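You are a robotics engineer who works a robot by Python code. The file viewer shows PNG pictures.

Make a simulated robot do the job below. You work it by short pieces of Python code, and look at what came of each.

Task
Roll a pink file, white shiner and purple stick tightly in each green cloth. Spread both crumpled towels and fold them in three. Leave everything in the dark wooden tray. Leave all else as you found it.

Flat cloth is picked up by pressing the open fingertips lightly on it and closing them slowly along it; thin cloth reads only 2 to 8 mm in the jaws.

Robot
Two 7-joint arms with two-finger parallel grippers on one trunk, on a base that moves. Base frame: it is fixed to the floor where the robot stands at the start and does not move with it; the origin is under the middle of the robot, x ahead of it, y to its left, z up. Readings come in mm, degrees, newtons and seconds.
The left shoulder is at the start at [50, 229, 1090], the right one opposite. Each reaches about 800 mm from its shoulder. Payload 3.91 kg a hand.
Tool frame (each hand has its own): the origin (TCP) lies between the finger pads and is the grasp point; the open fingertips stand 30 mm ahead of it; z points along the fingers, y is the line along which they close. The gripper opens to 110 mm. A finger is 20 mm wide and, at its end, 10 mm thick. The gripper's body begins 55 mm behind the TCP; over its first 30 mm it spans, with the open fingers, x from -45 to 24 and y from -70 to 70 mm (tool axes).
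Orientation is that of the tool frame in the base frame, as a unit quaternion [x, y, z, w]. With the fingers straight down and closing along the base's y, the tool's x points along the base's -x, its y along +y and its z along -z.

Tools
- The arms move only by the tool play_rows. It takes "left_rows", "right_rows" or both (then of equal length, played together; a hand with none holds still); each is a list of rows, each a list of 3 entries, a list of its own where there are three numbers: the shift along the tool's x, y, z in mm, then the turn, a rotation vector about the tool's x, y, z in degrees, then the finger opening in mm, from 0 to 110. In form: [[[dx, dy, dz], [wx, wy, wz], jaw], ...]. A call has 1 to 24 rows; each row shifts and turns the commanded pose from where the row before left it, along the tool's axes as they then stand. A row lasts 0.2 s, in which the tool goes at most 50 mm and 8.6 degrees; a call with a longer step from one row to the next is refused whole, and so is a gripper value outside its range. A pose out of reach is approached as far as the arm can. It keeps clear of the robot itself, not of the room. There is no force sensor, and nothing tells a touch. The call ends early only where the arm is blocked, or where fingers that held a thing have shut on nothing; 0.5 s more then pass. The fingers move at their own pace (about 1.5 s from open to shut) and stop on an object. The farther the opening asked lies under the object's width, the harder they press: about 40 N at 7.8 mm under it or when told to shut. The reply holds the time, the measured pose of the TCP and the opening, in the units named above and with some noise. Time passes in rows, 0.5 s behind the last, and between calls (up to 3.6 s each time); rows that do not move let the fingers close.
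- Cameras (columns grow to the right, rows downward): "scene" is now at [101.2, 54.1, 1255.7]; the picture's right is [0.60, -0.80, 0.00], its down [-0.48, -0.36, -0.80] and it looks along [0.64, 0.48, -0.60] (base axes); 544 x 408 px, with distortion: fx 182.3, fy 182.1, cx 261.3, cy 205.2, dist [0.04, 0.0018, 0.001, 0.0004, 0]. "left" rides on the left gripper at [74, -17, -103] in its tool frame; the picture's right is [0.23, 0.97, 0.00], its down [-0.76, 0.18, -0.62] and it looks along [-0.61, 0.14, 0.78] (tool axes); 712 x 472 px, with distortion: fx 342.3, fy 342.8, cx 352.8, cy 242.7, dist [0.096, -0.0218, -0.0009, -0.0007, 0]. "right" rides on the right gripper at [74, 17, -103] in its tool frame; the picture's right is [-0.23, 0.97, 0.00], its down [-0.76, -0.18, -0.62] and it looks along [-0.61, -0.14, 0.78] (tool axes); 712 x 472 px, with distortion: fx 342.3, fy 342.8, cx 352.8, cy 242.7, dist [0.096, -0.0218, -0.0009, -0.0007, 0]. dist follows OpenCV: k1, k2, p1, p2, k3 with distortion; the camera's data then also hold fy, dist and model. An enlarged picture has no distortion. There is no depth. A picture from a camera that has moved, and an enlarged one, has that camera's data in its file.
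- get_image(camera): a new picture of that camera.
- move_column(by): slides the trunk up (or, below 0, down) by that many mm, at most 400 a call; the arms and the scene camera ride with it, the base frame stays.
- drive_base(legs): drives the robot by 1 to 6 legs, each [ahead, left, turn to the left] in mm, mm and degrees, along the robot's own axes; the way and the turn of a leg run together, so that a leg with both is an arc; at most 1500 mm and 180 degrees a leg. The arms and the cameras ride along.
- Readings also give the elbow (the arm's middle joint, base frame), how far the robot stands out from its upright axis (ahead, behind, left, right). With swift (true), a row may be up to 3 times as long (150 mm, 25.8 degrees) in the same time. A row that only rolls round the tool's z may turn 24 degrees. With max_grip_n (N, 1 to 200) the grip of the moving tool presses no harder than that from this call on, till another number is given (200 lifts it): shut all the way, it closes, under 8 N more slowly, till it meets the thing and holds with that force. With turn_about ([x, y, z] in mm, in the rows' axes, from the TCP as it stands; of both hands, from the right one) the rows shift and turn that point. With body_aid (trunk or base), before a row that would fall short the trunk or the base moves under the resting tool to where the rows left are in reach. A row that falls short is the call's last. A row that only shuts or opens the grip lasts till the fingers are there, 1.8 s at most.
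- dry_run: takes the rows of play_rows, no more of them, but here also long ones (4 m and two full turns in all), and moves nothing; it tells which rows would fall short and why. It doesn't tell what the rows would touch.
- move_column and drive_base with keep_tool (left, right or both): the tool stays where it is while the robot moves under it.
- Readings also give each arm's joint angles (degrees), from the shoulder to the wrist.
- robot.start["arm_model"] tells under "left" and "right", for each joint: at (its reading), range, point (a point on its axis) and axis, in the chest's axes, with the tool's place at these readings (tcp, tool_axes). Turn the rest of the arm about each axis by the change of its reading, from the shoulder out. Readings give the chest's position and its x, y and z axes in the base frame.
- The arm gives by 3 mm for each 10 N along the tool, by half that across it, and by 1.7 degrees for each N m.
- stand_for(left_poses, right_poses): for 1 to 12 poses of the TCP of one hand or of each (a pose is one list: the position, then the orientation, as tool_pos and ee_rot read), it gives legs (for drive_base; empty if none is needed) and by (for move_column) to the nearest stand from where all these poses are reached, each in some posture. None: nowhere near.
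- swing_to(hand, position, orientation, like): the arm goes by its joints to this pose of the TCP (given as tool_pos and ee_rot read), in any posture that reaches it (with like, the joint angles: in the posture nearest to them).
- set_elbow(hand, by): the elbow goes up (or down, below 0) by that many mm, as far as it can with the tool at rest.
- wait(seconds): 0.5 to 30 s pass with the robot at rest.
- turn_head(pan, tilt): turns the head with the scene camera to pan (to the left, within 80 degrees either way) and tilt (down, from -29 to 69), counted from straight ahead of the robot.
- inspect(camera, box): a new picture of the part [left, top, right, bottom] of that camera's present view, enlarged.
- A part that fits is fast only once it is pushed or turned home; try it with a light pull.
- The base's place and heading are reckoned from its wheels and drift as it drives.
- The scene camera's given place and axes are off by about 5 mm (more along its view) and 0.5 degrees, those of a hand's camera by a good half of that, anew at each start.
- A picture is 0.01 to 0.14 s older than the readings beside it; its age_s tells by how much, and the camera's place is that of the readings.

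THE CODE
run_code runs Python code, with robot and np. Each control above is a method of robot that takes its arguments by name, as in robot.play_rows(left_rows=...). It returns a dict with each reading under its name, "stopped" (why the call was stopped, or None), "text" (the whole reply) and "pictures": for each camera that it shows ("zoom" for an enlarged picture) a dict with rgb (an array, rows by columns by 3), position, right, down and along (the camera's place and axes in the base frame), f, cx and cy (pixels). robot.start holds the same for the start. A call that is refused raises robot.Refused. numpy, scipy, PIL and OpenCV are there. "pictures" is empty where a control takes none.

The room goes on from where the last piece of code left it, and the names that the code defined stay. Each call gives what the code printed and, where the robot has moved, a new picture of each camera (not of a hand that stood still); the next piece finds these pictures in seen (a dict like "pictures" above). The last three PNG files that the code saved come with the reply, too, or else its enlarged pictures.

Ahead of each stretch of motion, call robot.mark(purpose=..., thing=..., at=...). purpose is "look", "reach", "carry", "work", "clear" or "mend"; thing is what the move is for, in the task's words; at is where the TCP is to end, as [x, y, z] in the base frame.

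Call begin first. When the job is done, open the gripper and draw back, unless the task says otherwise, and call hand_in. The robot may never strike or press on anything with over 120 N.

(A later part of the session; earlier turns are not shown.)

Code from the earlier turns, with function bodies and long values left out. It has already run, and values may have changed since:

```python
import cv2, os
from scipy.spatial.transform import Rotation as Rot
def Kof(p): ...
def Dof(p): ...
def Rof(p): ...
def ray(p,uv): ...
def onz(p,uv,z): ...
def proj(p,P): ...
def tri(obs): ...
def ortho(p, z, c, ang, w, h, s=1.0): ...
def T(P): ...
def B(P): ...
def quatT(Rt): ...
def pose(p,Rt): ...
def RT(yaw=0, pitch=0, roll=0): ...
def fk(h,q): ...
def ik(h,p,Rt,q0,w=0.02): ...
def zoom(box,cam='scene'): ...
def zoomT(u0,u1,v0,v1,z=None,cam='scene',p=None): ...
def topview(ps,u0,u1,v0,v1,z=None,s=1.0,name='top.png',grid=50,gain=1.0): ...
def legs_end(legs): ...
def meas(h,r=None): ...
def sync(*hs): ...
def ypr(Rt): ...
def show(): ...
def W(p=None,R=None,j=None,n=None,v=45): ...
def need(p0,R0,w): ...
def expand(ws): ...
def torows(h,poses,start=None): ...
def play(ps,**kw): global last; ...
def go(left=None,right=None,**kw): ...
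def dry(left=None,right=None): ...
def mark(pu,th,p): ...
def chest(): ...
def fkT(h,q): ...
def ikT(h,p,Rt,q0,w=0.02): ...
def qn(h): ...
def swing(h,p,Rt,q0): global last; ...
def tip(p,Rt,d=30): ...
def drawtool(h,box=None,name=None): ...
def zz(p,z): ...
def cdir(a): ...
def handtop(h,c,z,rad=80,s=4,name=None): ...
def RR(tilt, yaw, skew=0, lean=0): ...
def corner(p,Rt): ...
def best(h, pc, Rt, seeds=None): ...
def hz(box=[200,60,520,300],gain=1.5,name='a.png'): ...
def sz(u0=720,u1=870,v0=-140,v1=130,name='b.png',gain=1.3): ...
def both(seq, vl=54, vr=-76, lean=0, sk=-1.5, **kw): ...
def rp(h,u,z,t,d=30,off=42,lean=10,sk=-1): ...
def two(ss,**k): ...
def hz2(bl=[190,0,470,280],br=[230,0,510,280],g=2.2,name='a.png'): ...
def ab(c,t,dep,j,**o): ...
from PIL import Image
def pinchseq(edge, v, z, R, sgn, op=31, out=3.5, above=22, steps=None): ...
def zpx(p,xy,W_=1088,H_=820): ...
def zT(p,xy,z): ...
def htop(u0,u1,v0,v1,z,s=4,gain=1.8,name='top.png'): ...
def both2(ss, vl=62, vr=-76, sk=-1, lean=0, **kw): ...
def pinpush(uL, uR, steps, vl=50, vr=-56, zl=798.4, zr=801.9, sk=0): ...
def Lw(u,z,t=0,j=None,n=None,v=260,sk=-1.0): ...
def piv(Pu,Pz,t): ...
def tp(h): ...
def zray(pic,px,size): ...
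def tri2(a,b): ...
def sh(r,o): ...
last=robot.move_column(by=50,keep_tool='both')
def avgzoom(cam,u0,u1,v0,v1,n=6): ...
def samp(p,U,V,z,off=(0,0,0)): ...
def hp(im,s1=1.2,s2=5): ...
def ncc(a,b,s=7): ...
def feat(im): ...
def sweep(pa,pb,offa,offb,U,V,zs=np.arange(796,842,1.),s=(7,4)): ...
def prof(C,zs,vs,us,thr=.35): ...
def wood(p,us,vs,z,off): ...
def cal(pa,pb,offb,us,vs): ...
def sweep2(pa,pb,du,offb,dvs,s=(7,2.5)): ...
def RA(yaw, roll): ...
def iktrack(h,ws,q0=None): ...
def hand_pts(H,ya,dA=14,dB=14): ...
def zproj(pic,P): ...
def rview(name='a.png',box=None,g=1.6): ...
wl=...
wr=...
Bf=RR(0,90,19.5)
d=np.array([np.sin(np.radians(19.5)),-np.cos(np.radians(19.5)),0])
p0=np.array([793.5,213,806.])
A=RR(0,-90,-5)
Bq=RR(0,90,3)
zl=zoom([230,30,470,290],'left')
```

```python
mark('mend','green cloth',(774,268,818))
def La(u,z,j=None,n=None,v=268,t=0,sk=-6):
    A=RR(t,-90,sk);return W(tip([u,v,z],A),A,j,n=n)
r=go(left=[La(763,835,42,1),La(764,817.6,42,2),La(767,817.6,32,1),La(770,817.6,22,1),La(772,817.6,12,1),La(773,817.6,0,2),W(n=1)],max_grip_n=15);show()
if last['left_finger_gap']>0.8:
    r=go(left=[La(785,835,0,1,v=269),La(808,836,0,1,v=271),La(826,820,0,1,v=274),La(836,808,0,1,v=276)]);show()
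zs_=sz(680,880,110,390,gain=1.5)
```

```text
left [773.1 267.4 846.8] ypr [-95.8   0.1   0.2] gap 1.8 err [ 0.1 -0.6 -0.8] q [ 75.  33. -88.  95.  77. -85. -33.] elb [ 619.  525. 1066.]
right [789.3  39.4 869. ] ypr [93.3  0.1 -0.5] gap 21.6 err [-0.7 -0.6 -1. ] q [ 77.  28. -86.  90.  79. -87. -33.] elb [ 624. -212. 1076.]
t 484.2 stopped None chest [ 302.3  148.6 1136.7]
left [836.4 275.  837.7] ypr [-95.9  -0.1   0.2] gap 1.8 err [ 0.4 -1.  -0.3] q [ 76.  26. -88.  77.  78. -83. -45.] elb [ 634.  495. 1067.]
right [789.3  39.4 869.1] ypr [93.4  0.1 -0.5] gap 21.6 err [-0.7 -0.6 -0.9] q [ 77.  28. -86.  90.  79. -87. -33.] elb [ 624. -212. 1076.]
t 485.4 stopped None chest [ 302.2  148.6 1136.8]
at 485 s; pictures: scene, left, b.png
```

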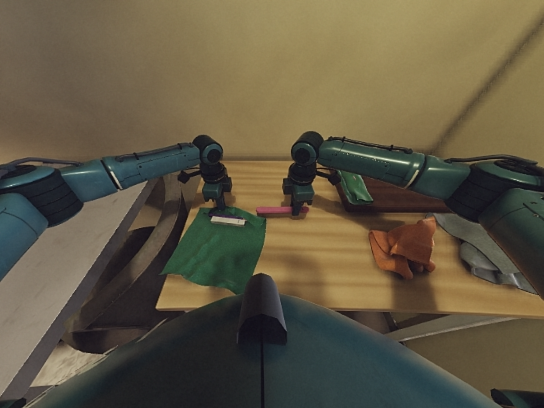

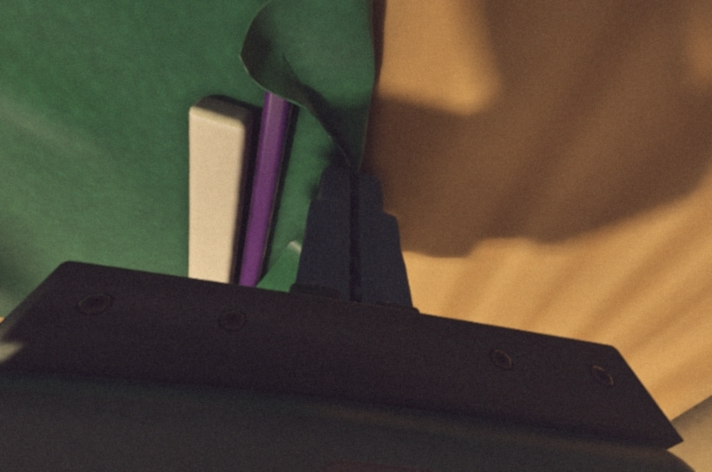

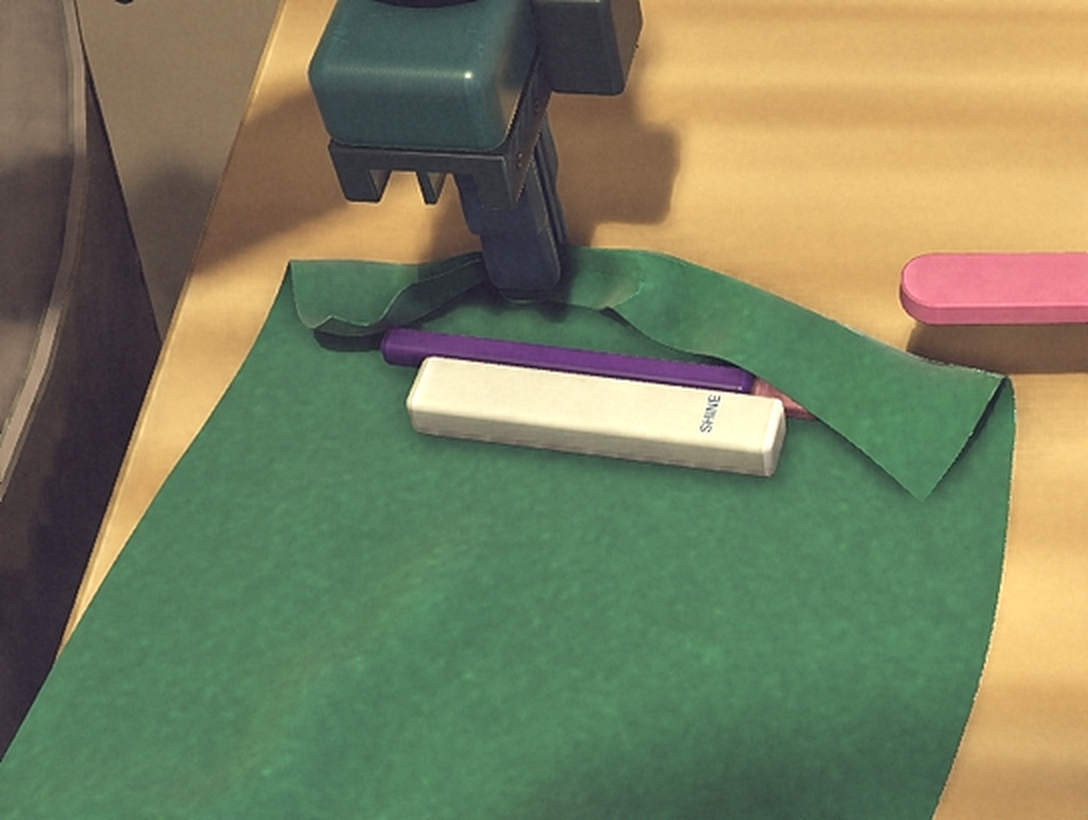

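```python
mark('mend','green cloth',(870,235,804))
r=go(left=[La(840,805,24,2,v=276),La(858,804,24,1,v=272),La(876,804,24,1,v=262),La(884,806,24,1,v=250),La(880,835,24,1,v=250)]);show()
zs_=sz(680,900,110,390,gain=1.5)
```

```text
left [880.6 249.4 864.9] ypr [-95.9  -0.1   0.2] gap 23.9 err [ 0.6 -0.6 -0.1] q [ 79.  17. -85.  61.  80. -86. -51.] elb [ 653.  444. 1079.]
right [789.4  39.5 868.9] ypr [93.4  0.1 -0.5] gap 21.6 err [-0.6 -0.5 -1.1] q [ 77.  28. -86.  90.  79. -87. -33.] elb [ 624. -212. 1076.]
t 487.1 stopped None chest [ 302.4  148.6 1136.8]
at 487 s; pictures: scene, left, b.png
```

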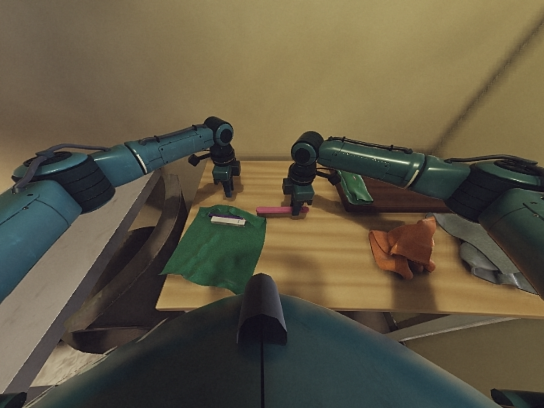

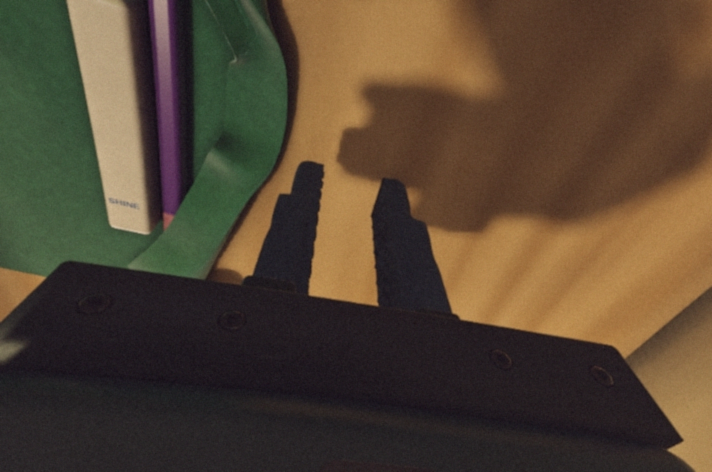

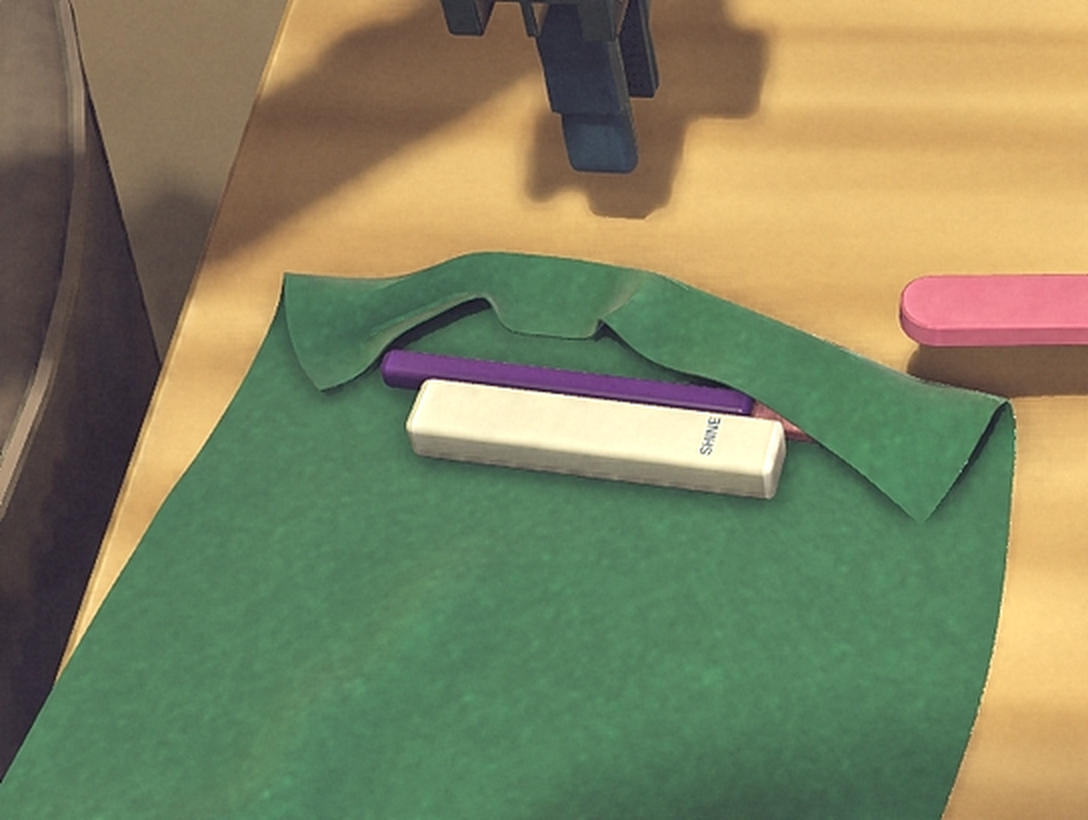

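```python
so=np.array([5,-2,0])
for nm,px,z in [('cR',(920,520),801),('foldR',(1010,402),808),('edge cap',(810,442),811),('edge170',(865,480),806),('cL',(322,390),801),('foldL',(285,273),808),('edgeL',(385,350),808),('edgeL2',(430,318),812),('arch',(487,298),815),('mid',(550,336),803),('stickL',(383,368),805),('shL',(415,400),814),('shR',(778,440),814),('foldM',(520,253),812)]:
    print(nm,zT(zs_,px,z)+so)
pl=robot.get_image(camera='left')['pictures']['left']
topview([pl],720,900,130,380,z=806,s=4,name='a.png',grid=20,gain=1.8);
```

```text
cR [752.2 152.8 801. ]
foldR [790.  125.6 808. ]
edge cap [773.4 185.1 811. ]
edge170 [763.1 168.9 806. ]
cL [802.7 337.  801. ]
foldL [844.9 355.6 808. ]
edgeL [812.6 317.9 808. ]
edgeL2 [822.  304.8 812. ]
arch [827.4 287.4 815. ]
mid [821.8 269.  803. ]
stickL [807.9 318.3 805. ]
shL [788.2 303.3 814. ]
shR [772.  194.3 814. ]
foldM [849.  280.6 812. ]
at 487 s; pictures: a.png
```

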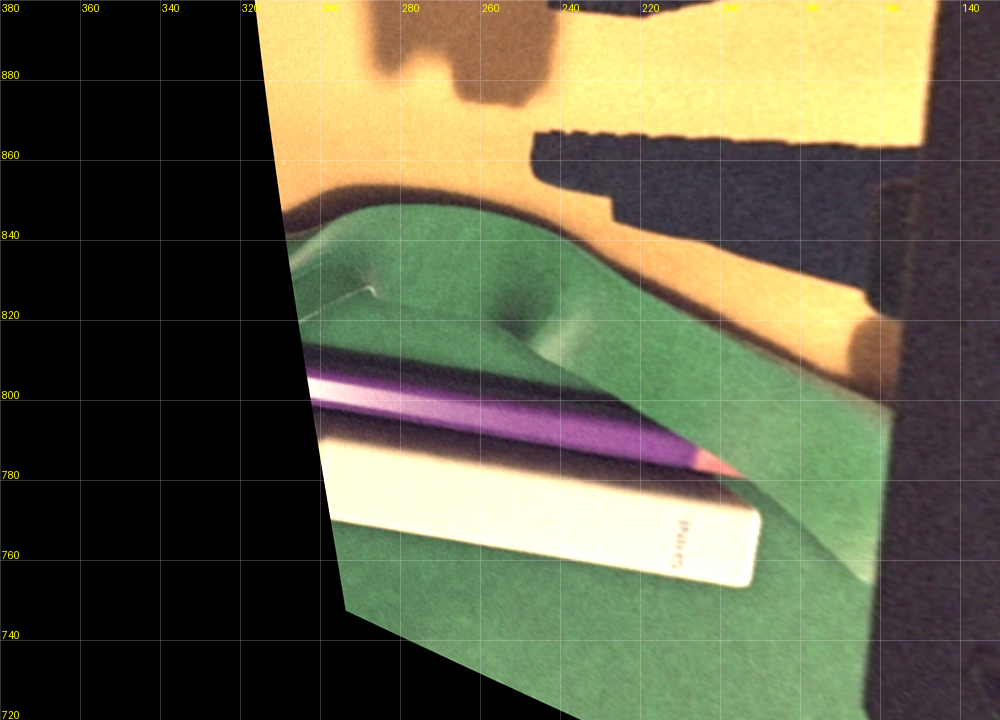

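```python
mark('mend','green cloth',(868,128,803))
sk=-20;d=np.array([np.cos(np.radians(20)),-np.sin(np.radians(20))]);c0=np.array([748,168.])+32*d
def Lp(s,z,j=64,n=None): 
    c=c0+s*d;return La(c[0],z,j,n,v=c[1],sk=sk)
Bq=RR(0,90,3)
wl=[La(830,850,64,2,v=205,sk=-13),Lp(0,830,n=2),Lp(0,802.6,n=2),Lp(20,802.6,n=1),Lp(45,802.8,n=1),Lp(70,803,n=1),Lp(92,803,n=1),Lp(100,835,n=1)]
wr=[W(tip([770,-30,845],Bq),Bq,n=2),W(tip([750,-70,845],Bq),Bq,n=2)]
dry(left=wl,right=wr)
r=go(left=wl,right=wr);show()
zs_=sz(680,900,110,390,gain=1.5)
```

```text
every row is in reach
left [872.2 121.8 864.7] ypr [-109.6   -0.1    0.2] gap 64.0 err [ 0.1 -1.1 -0.3] q [ 80.  -4. -86.  43.  79. -85. -62.] elb [ 658.  331. 1082.]
right [749.3 -70.4 874. ] ypr [93.4  0.1 -0.3] gap 21.6 err [-0.7 -0.4 -1. ] q [ 76.  49. -85. 104.  79. -87. -39.] elb [ 559. -304. 1084.]
t 489.8 stopped None chest [ 302.4  148.6 1136.8]
at 490 s; pictures: scene, right, left, b.png
```

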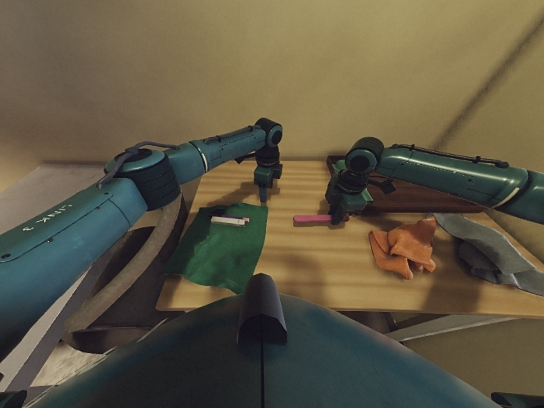

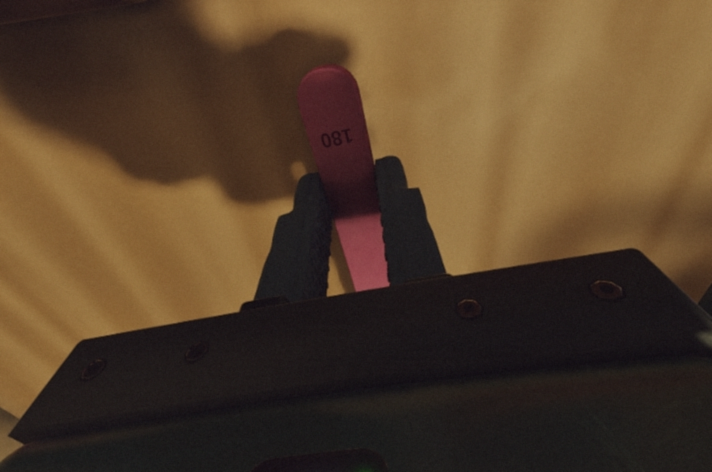

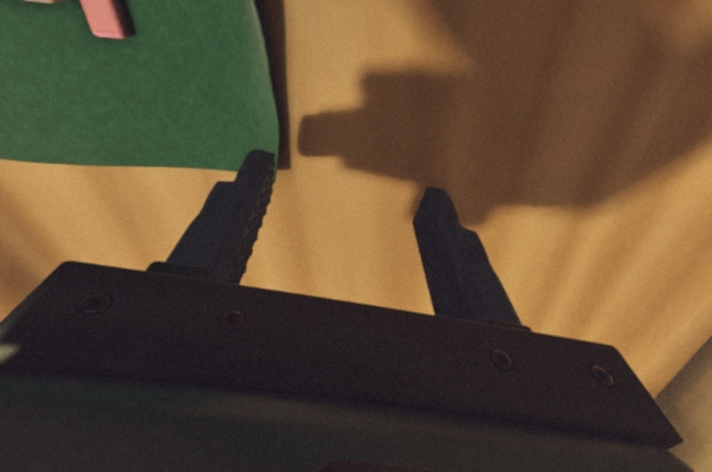

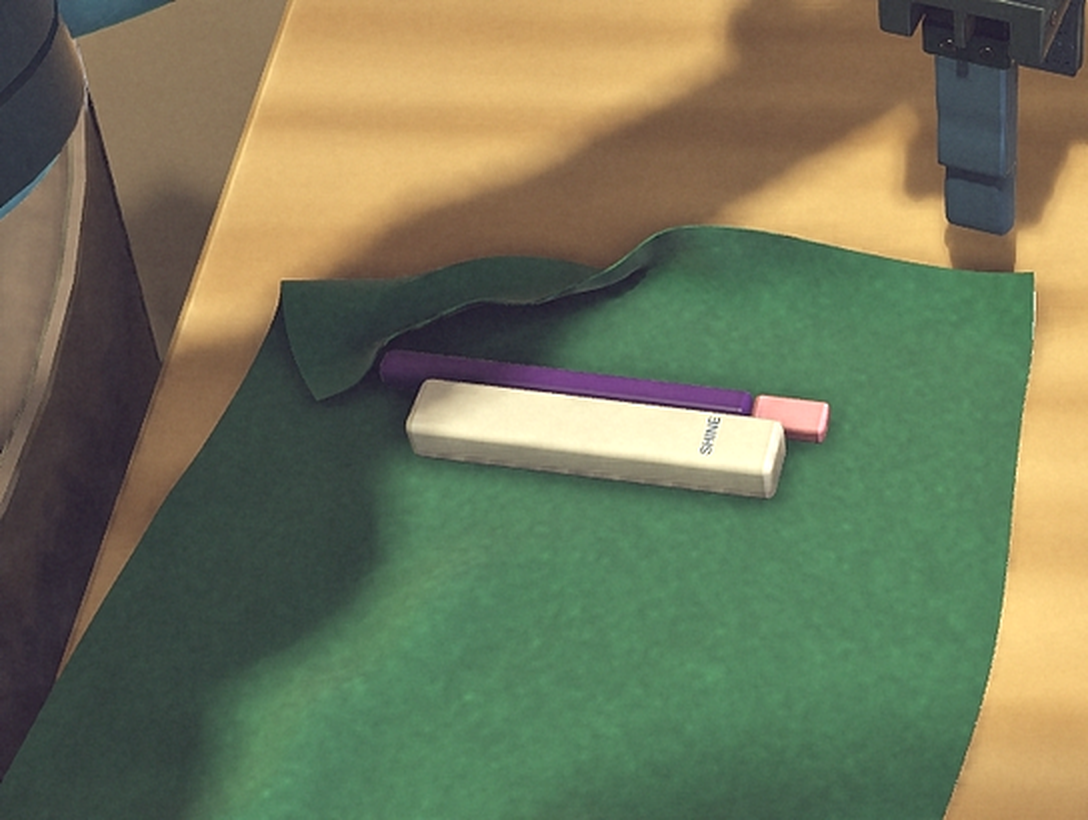

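```python
mark('mend','green cloth',(915,328,804))
wl=[La(850,855,40,2,v=215,sk=-10),La(830,845,40,2,v=295,sk=-3),La(830,812.6,40,2,v=304,sk=0),La(848,812,40,1,v=307,sk=0),La(862,804.5,40,1,v=312,sk=0),La(890,803.5,40,1,v=320,sk=0),La(918,803.5,40,1,v=327,sk=0),La(915,838,46,1,v=322,sk=0),La(860,855,46,2,v=285,sk=-4),La(795,845,46,2,v=252,sk=-8)]
dry(left=wl)
r=go(left=wl);show()
zs_=sz(680,900,110,390,gain=1.5)
pl=robot.get_image(camera='left')['pictures']['left']
a=np.array(topview([pl],720,920,130,380,z=799.5,s=3.6,name=None,grid=20,gain=1.6))
b=np.array(topview([pl],720,920,130,380,z=814.5,s=3.6,name=None,grid=20,gain=1.6))
Image.fromarray(np.hstack([a,b])).save('a.png')
```

```text
every row is in reach
left [795.2 251.8 874.8] ypr [-97.9  -0.2   0.3] gap 46.0 err [ 0.2 -0.2 -0.2] q [ 78.  28. -86.  89.  79. -88. -37.] elb [ 633.  504. 1080.]
right [749.3 -70.6 874.1] ypr [93.3  0.1 -0.3] gap 21.6 err [-0.7 -0.6 -0.9] q [ 76.  49. -85. 104.  79. -87. -39.] elb [ 559. -304. 1084.]
t 493.4 stopped None chest [ 302.4  148.7 1136.4]
at 493 s; pictures: scene, left, b.png, a.png
```

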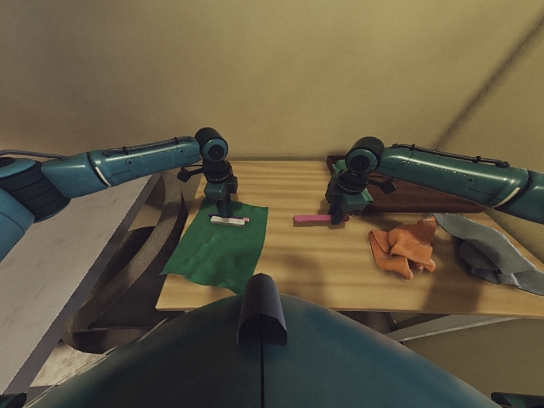

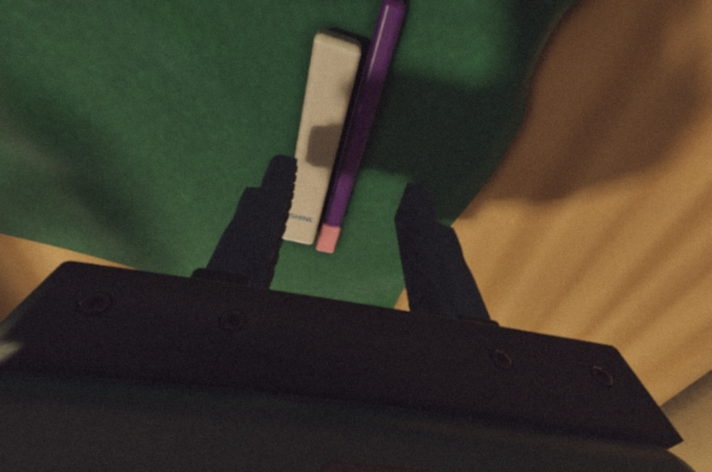

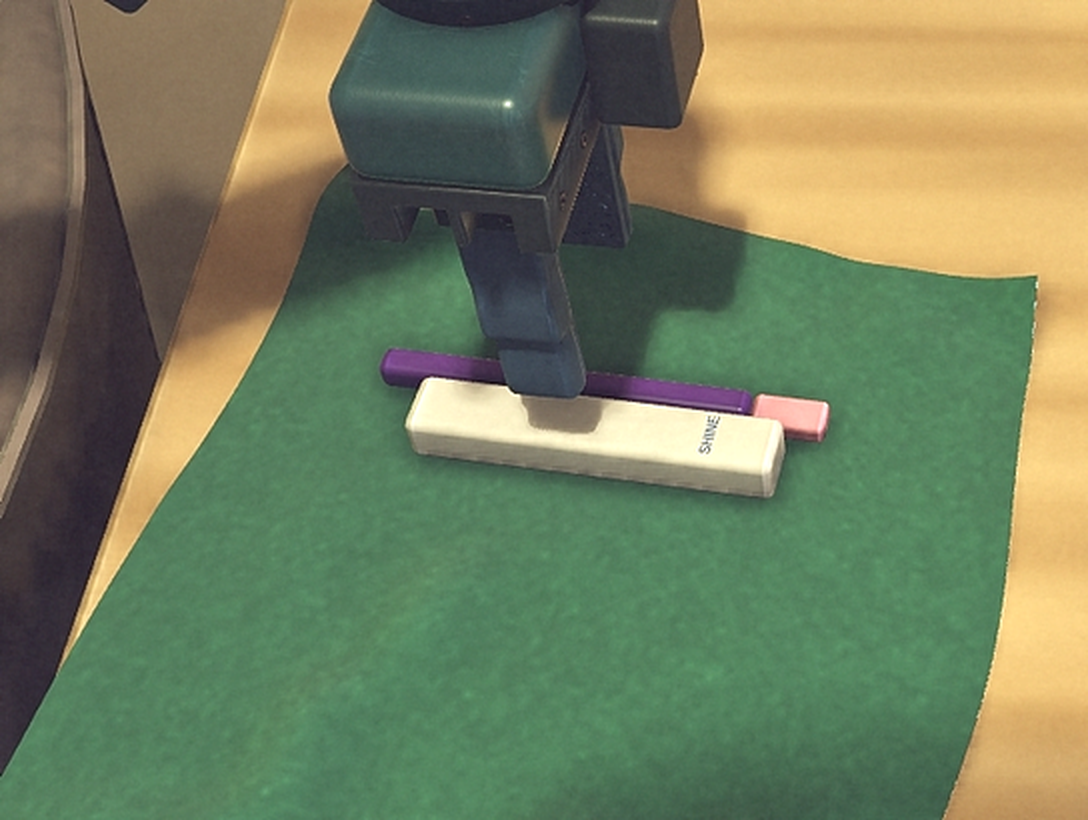

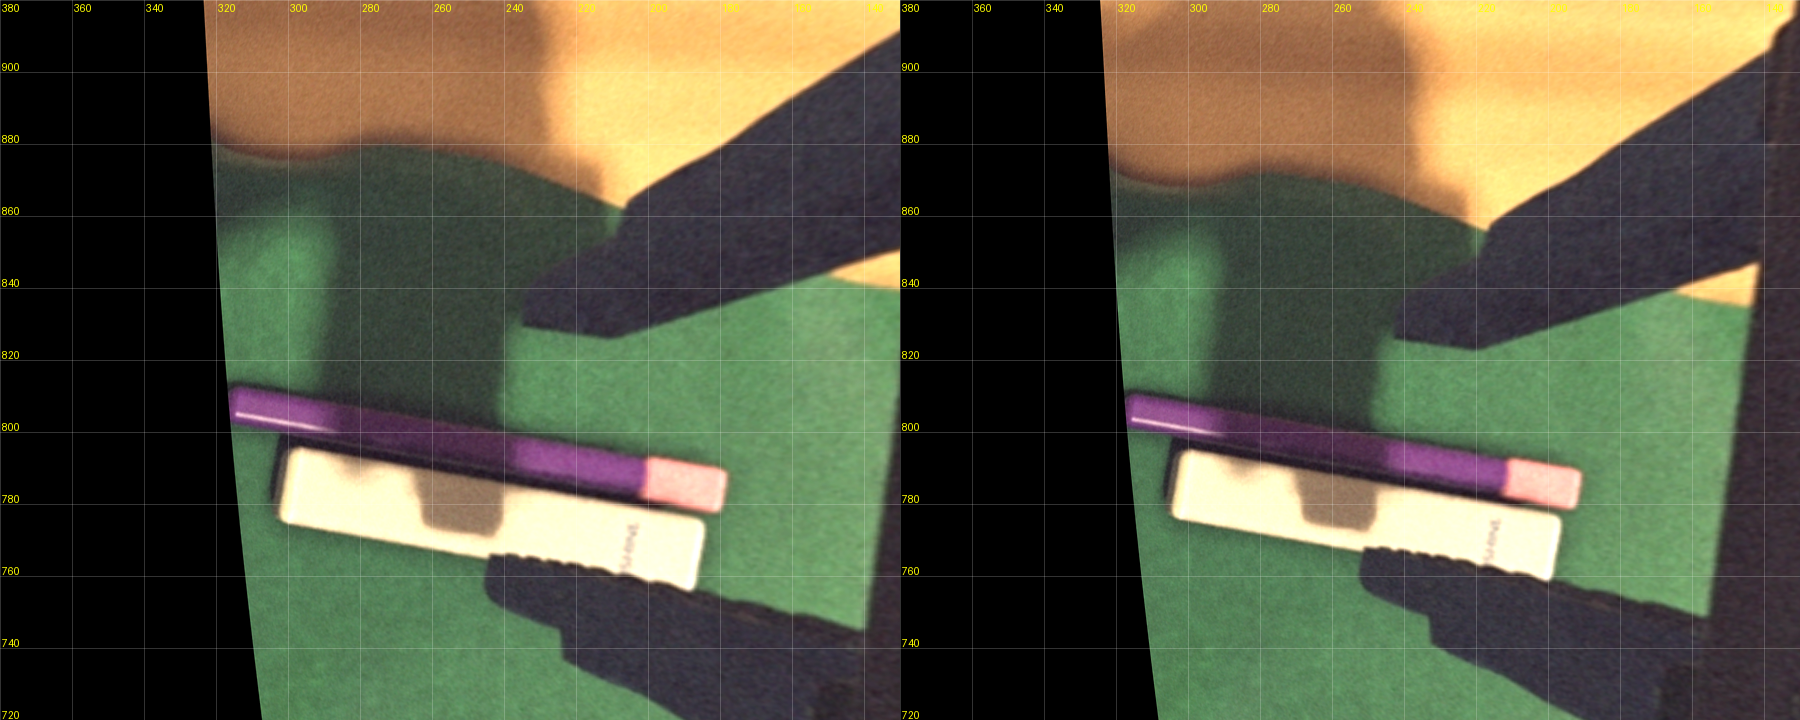

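```python
SK=-12;dd=np.array([np.cos(np.radians(SK)),np.sin(np.radians(SK))]);ee=np.array([-dd[1],dd[0]])  # dd: away across the roll, ee: left along it
c1=np.array([786.3,249.5])
def Ls(s,z,j,n=None,sk=SK,e=0):
    c=c1+s*dd+e*ee;return La(c[0],z,j,n,v=c[1],sk=sk)
mark('mend','purple stick and white shiner',(774,252,802))
r=go(left=[Ls(0,820,46,1,-10),Ls(0,802,46,2,-10),Ls(-5,802,42,1,-11),Ls(-9,802,36,1),Ls(-12.5,802,30,1),W(n=3)],max_grip_n=8);show()
r=go(left=[Ls(-12.5,803,38,1),W(n=1),Ls(-12.5,830,38,1),Ls(15,850,32,2,e=60),Ls(40,848,32,1,e=85)]);show()
zs_=sz(680,900,110,390,gain=1.5)
pl=robot.get_image(camera='left')['pictures']['left']
a=np.array(topview([pl],720,920,130,380,z=799.5,s=3.6,name=None,grid=20,gain=1.6))
b=np.array(topview([pl],720,920,130,380,z=814.5,s=3.6,name=None,grid=20,gain=1.6))
Image.fromarray(np.hstack([a,b])).save('a.png')
zf=zoomT(720,780,-130,70,z=840);Image.fromarray(zf['rgb']).resize((1088,820),Image.LANCZOS).save('top.png')
```

```text
left [774.4 251.1 830.9] ypr [-101.7   -0.2    0.3] gap 30.9 err [ 0.3 -1.  -1.1] q [ 74.  30. -89.  92.  75. -84. -38.] elb [ 625.  509. 1058.]
right [749.3 -70.5 874.1] ypr [93.3  0.1 -0.3] gap 21.6 err [-0.7 -0.5 -0.9] q [ 76.  49. -85. 104.  79. -87. -39.] elb [ 559. -304. 1084.]
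t 495.2 stopped None chest [ 302.4  148.7 1136.4]
left [843.6 324.4 877.6] ypr [-101.9    0.4    0.1] gap 32.0 err [ 0.5  0.1 -0.4] q [ 79.  33. -85.  79.  81. -87. -56.] elb [ 622.  527. 1086.]
right [749.1 -70.5 874.1] ypr [93.3  0.1 -0.3] gap 21.6 err [-0.9 -0.5 -0.9] q [ 76.  49. -85. 104.  79. -86. -39.] elb [ 559. -304. 1084.]
t 497.1 stopped None chest [ 302.2  148.6 1137.2]
at 497 s; pictures: scene, left, b.png, a.png, top.png
```

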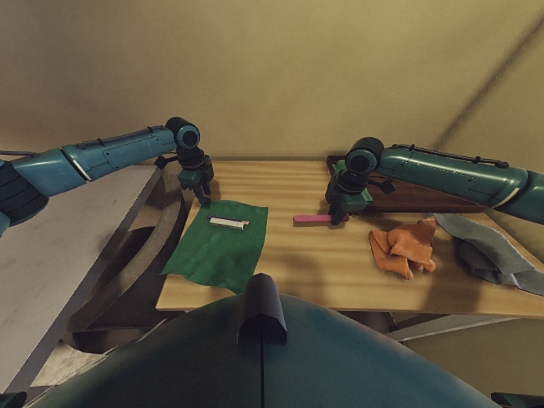

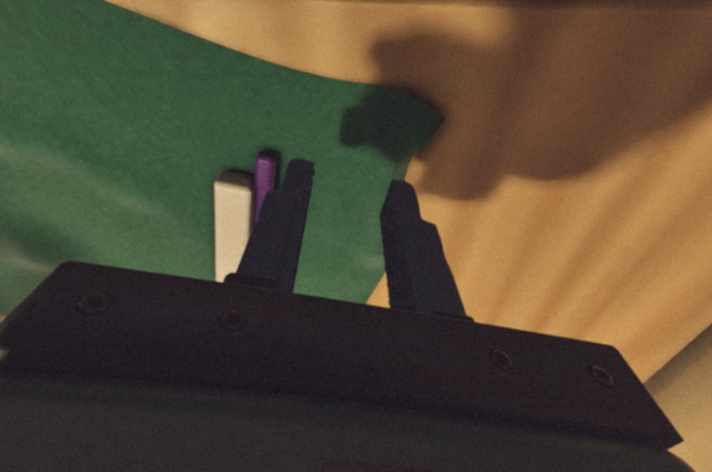

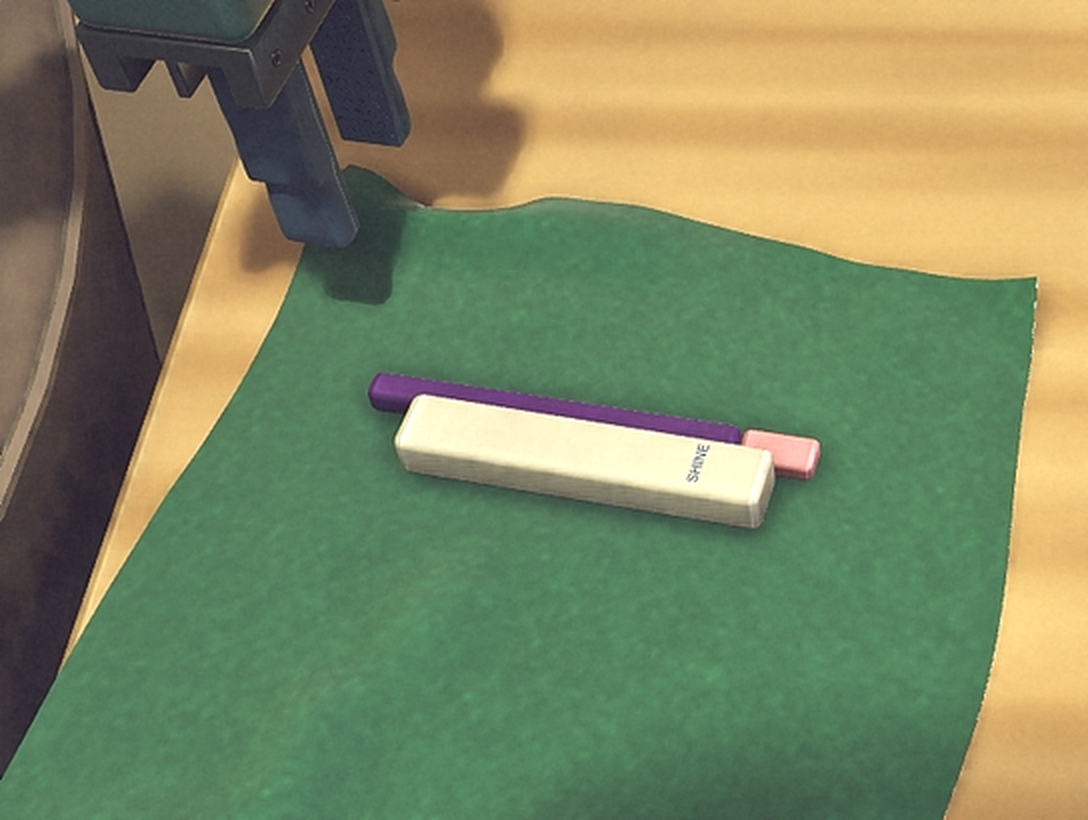

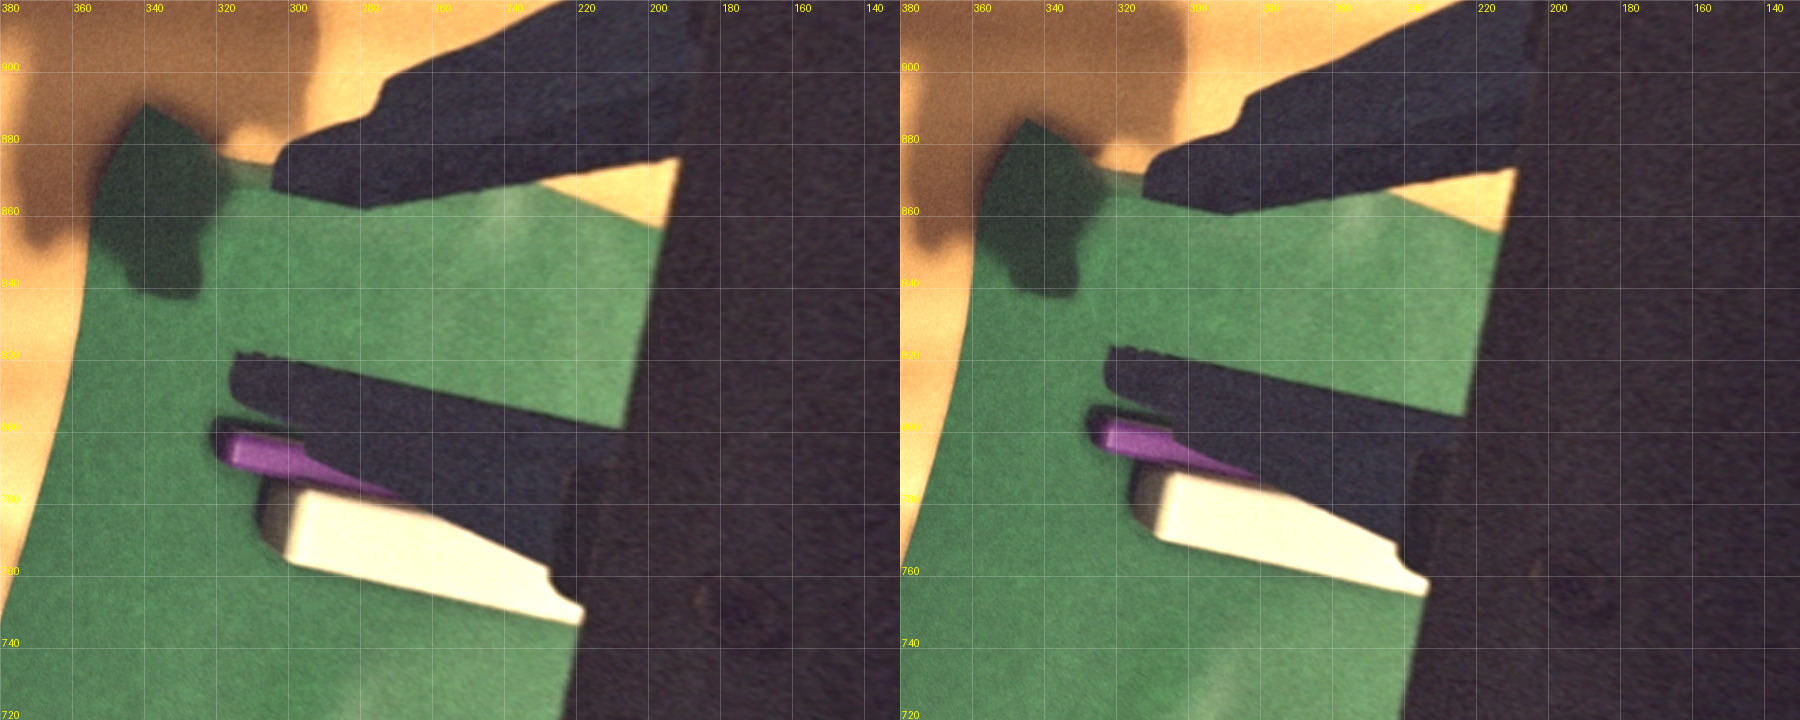

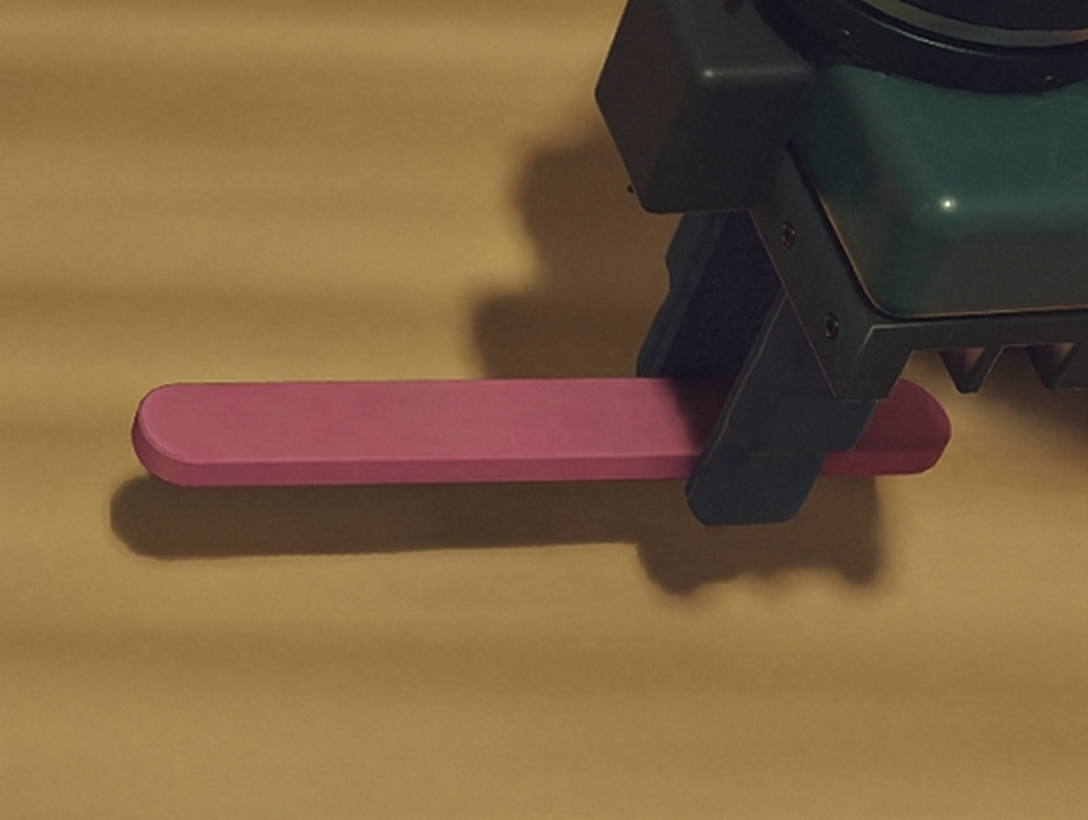

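```python
p,Rm=meas('right')
def onplane(r,y):
    o,d=r;o=Rm.T@(o-p);d=Rm.T@d;s=(y-o[1])/d[1];return (o+s*d).round(1)
for nm,px,y in[('far top L',(175,384),10.8),('far top R',(690,377),10.8),('near top L',(185,463),-10.8),('near top R',(690,456),-10.8),('near bot L',(190,486),-10.8),('near bot R',(688,478),-10.8),('near bot R2',(915,474),-10.8),('tipL',(138,420),0),('tipR',(950,425),0),('finger tip',(745,524),-19),('far finger tipL',(640,372),10.8)]:
    print(nm,onplane(sh(zray(zf,px,(1088,820)),[-1,-2,3.3]),y))
print(Rm.round(2))
```

```text
far top L [-116.2   10.8  -16.7]
far top R [-14.3  10.8 -10.2]
near top L [-101.8  -10.8   38.2]
near top R [  9.3 -10.8  45.7]
near bot L [-99.5 -10.8  46.5]
near bot R [ 11.2 -10.8  53.8]
near bot R2 [ 63.  -10.8  57.1]
tipL [-117.9    0.     8.2]
tipR [54.7  0.  24.9]
finger tip [ 36.3 -19.   84.6]
far finger tipL [-24.8  10.8 -12.6]
[[ 0.1 -1.   0. ]
 [-1.  -0.1  0. ]
 [-0.  -0.  -1. ]]
at 497 s; pictures: none, as the robot has not moved
```

```python
for nm,px,y in[('far top L',(175,384),-10.8),('far top R',(690,377),-10.8),('near top L',(185,463),10.8),('near top R',(690,456),10.8),('near bot L',(190,486),10.8),('near bot R',(688,478),10.8),('near bot R2',(915,474),10.8),('tipL',(138,420),0),('tipR',(950,425),0),('finger tip',(745,524),18),('far finger tipL',(640,372),-10.8)]:
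    print(nm,onplane(sh(zray(zf,px,(1088,820)),[-1,-2,3.3]),y))
```

```text
far top L [-107.9  -10.8   11. ]
far top R [  1.1 -10.8  17.9]
near top L [-110.5   10.8    8.7]
near top R [-6.6 10.8 15.8]
near bot L [-108.3   10.8   16.6]
near bot R [-4.8 10.8 23.3]
near bot R2 [43.6 10.8 26.4]
tipL [-117.9    0.     8.2]
tipR [54.7  0.  24.9]
finger tip [ 6.7 18.  30.4]
far finger tipL [-10.2 -10.8  15.3]
at 497 s; pictures: none, as the robot has not moved
```

```python
Bp=RR(0,90,SK)@Rot.from_euler('y',3.7,degrees=True).as_matrix()
mark('carry','pink file',(757,213,816))
Bm=RR(0,90,-5)@Rot.from_euler('y',2,degrees=True).as_matrix()
r=go(right=[W(tip([755,100,848],Bm),Bm),W(tip([757.3,200,838],Bp),Bp),W(tip([757.5,213,823],Bp),Bp,n=1)],left=[La(875,850,32,4,v=345,sk=SK),La(890,850,32,2,v=360,sk=SK)]);show()
zs_=sz(720,830,150,350,gain=1.5)
pl=robot.get_image(camera='left')['pictures']['left'];pr=robot.get_image(camera='right')['pictures']['right']
zr=zoom([230,20,470,290],'right');Image.fromarray((255*np.clip(cv2.resize(zr['rgb'],None,fx=1.5,fy=1.5)/255.*2,0,1)**0.8).astype('u1')).save('a.png')
zl=zoom([120,120,330,300],'left');Image.fromarray((255*np.clip(cv2.resize(zl['rgb'],None,fx=1.5,fy=1.5)/255.*2,0,1)**0.8).astype('u1')).save('top.png')
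```

```text
left [890.3 359.  879.8] ypr [-101.7    0.1    0.1] gap 32.0 err [ 0.3 -1.  -0.2] q [ 80.  30. -84.  64.  82. -87. -68.] elb [ 631.  511. 1089.]
right [756.8 214.4 852.2] ypr [78.1 -3.9 -0.3] gap 21.6 err [-1.1 -0.5 -0.7] q [ 76.  -2. -89.  71.  75. -91.  -6.] elb [ 650.  -53. 1062.]
t 499.2 stopped None chest [ 302.2  148.6 1136.7]
at 499 s; pictures: scene, right, left, b.png, a.png, top.png
```

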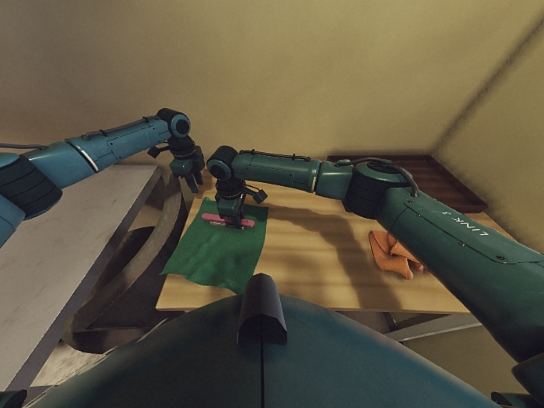

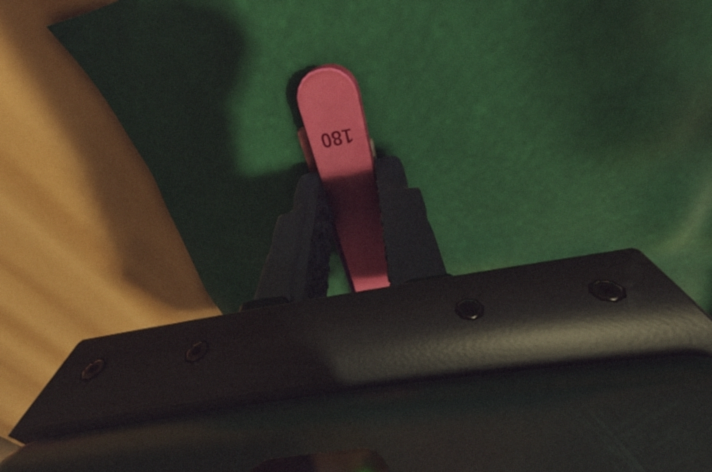

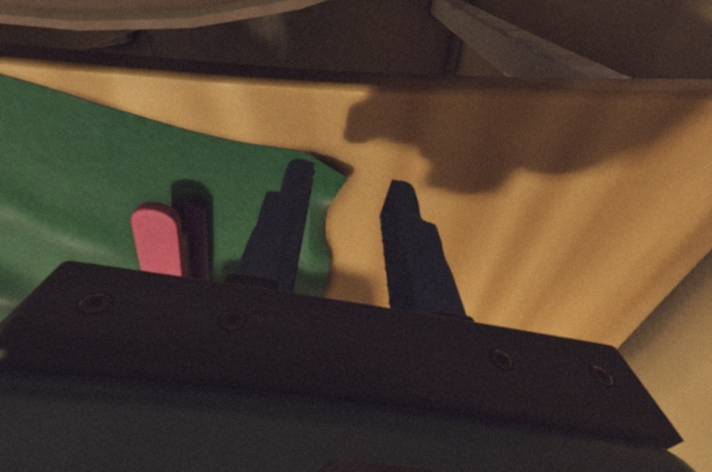

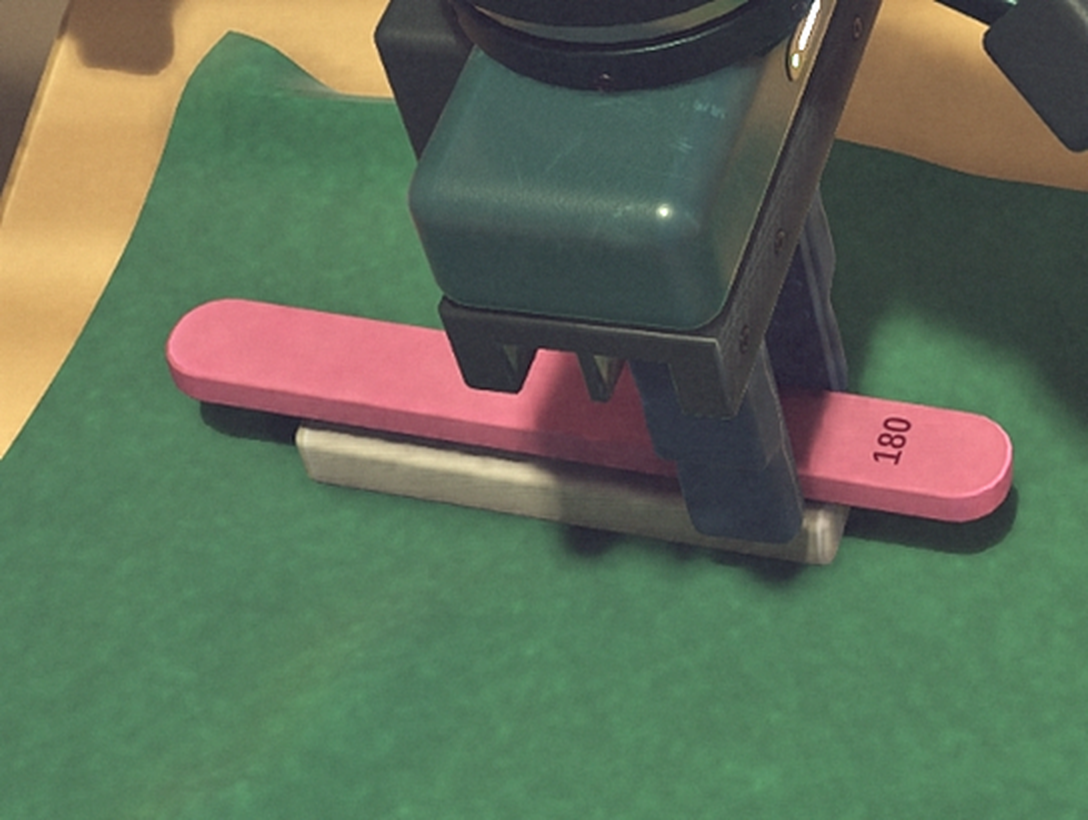

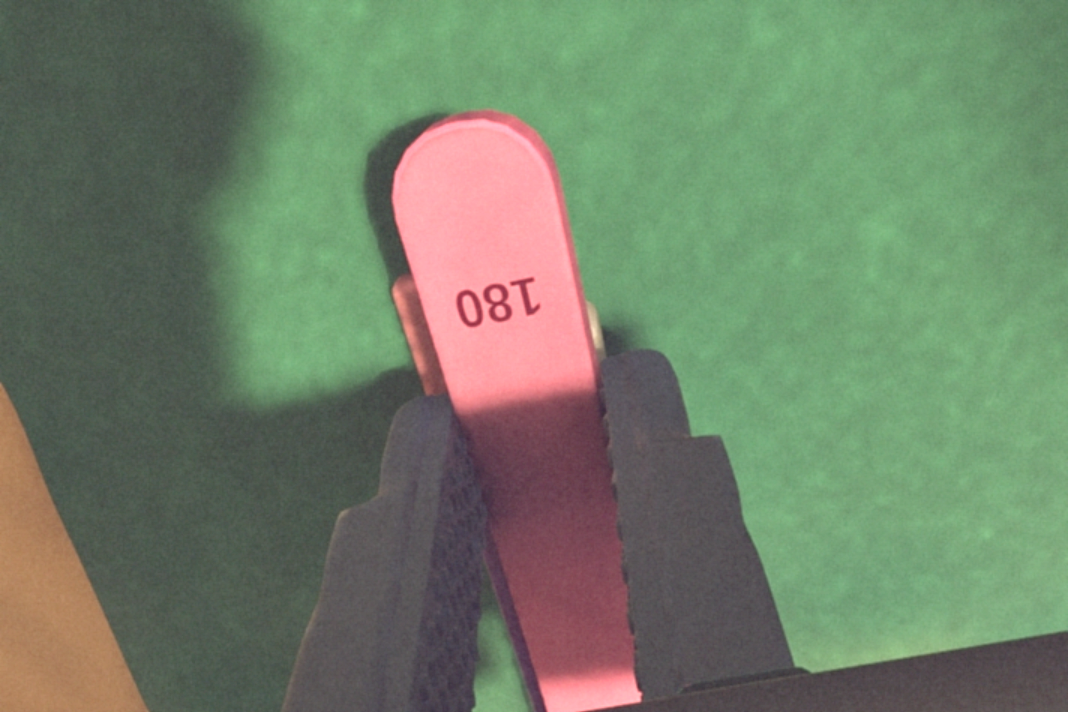

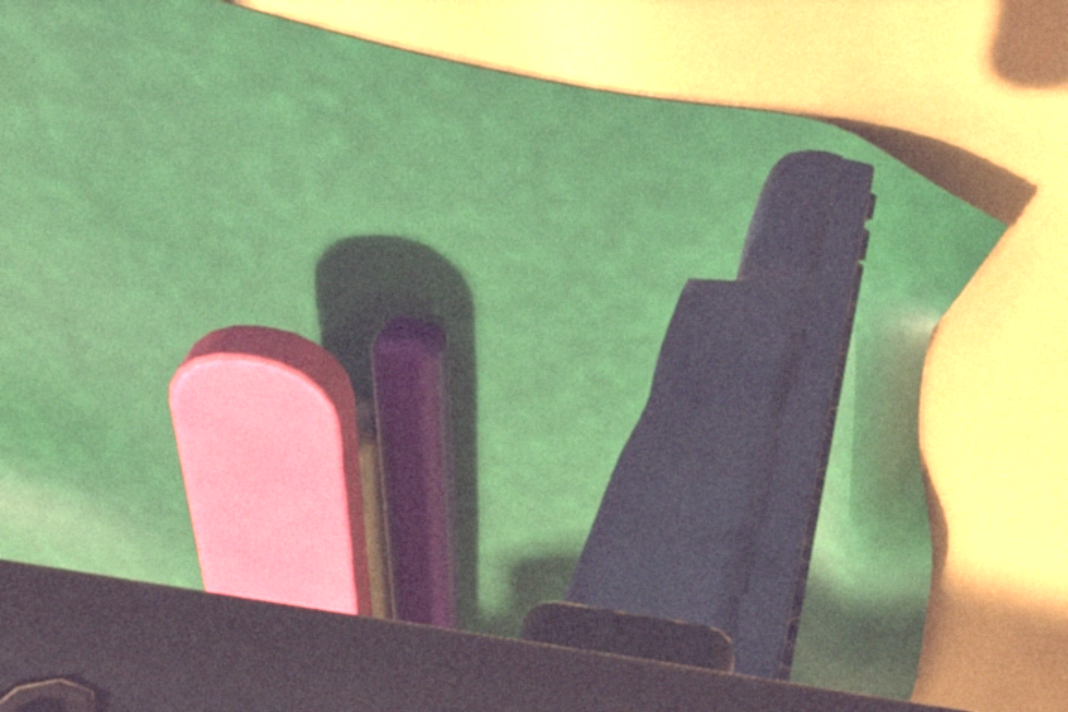

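```python
r=go(right=[W(tip([756.6,213.2,816.8],Bp),Bp,n=2)]);show()
mark('clear','pink file',(757,213,845))
r=go(right=[W(j=32,n=1),W(n=1),W(tip([756.6,213.2,845],Bp),Bp,n=1)])
mark('reach','green cloth',(862,305,825))
B0=RR(0,90,SK)
r=go(left=[La(876,838,32,2,v=325,sk=SK),La(864,826,32,2,v=308,sk=-8)],right=[W(tip([800,185,850],B0),B0,32,n=2),W(tip([833,173,830],B0),B0,32,n=2)]);show()
zs_=sz(700,900,110,380,gain=1.5)
htop(730,910,110,370,799.5,s=4)
```

```text
left [890.  359.1 879.9] ypr [-101.7   -0.1    0.1] gap 32.0 err [-0.  -0.9 -0.1] q [ 80.  30. -84.  64.  82. -87. -68.] elb [ 631.  511. 1089.]
right [755.7 214.1 847.8] ypr [78.1 -3.5 -0.1] gap 21.6 err [-1.3 -1.   1.1] q [ 75.  -2. -89.  71.  75. -90.  -6.] elb [ 649.  -54. 1058.]
t 500.0 stopped None chest [ 302.   148.5 1136.8]
left [864.  307.9 855.8] ypr [-98.1  -0.1   0.4] gap 32.0 err [-0.  -0.1 -0.2] q [ 78.  28. -86.  71.  80. -84. -54.] elb [ 634.  500. 1078.]
right [831.7 172.3 859.4] ypr [78.3  0.2 -0.1] gap 31.7 err [-1.3 -0.7 -0.6] q [ 77.   1. -84.  59.  76. -87. -21.] elb [ 652.  -70. 1067.]
t 502.5 stopped None chest [ 302.1  148.7 1136.7]
at 502 s; pictures: scene, right, left, b.png, top.png
```

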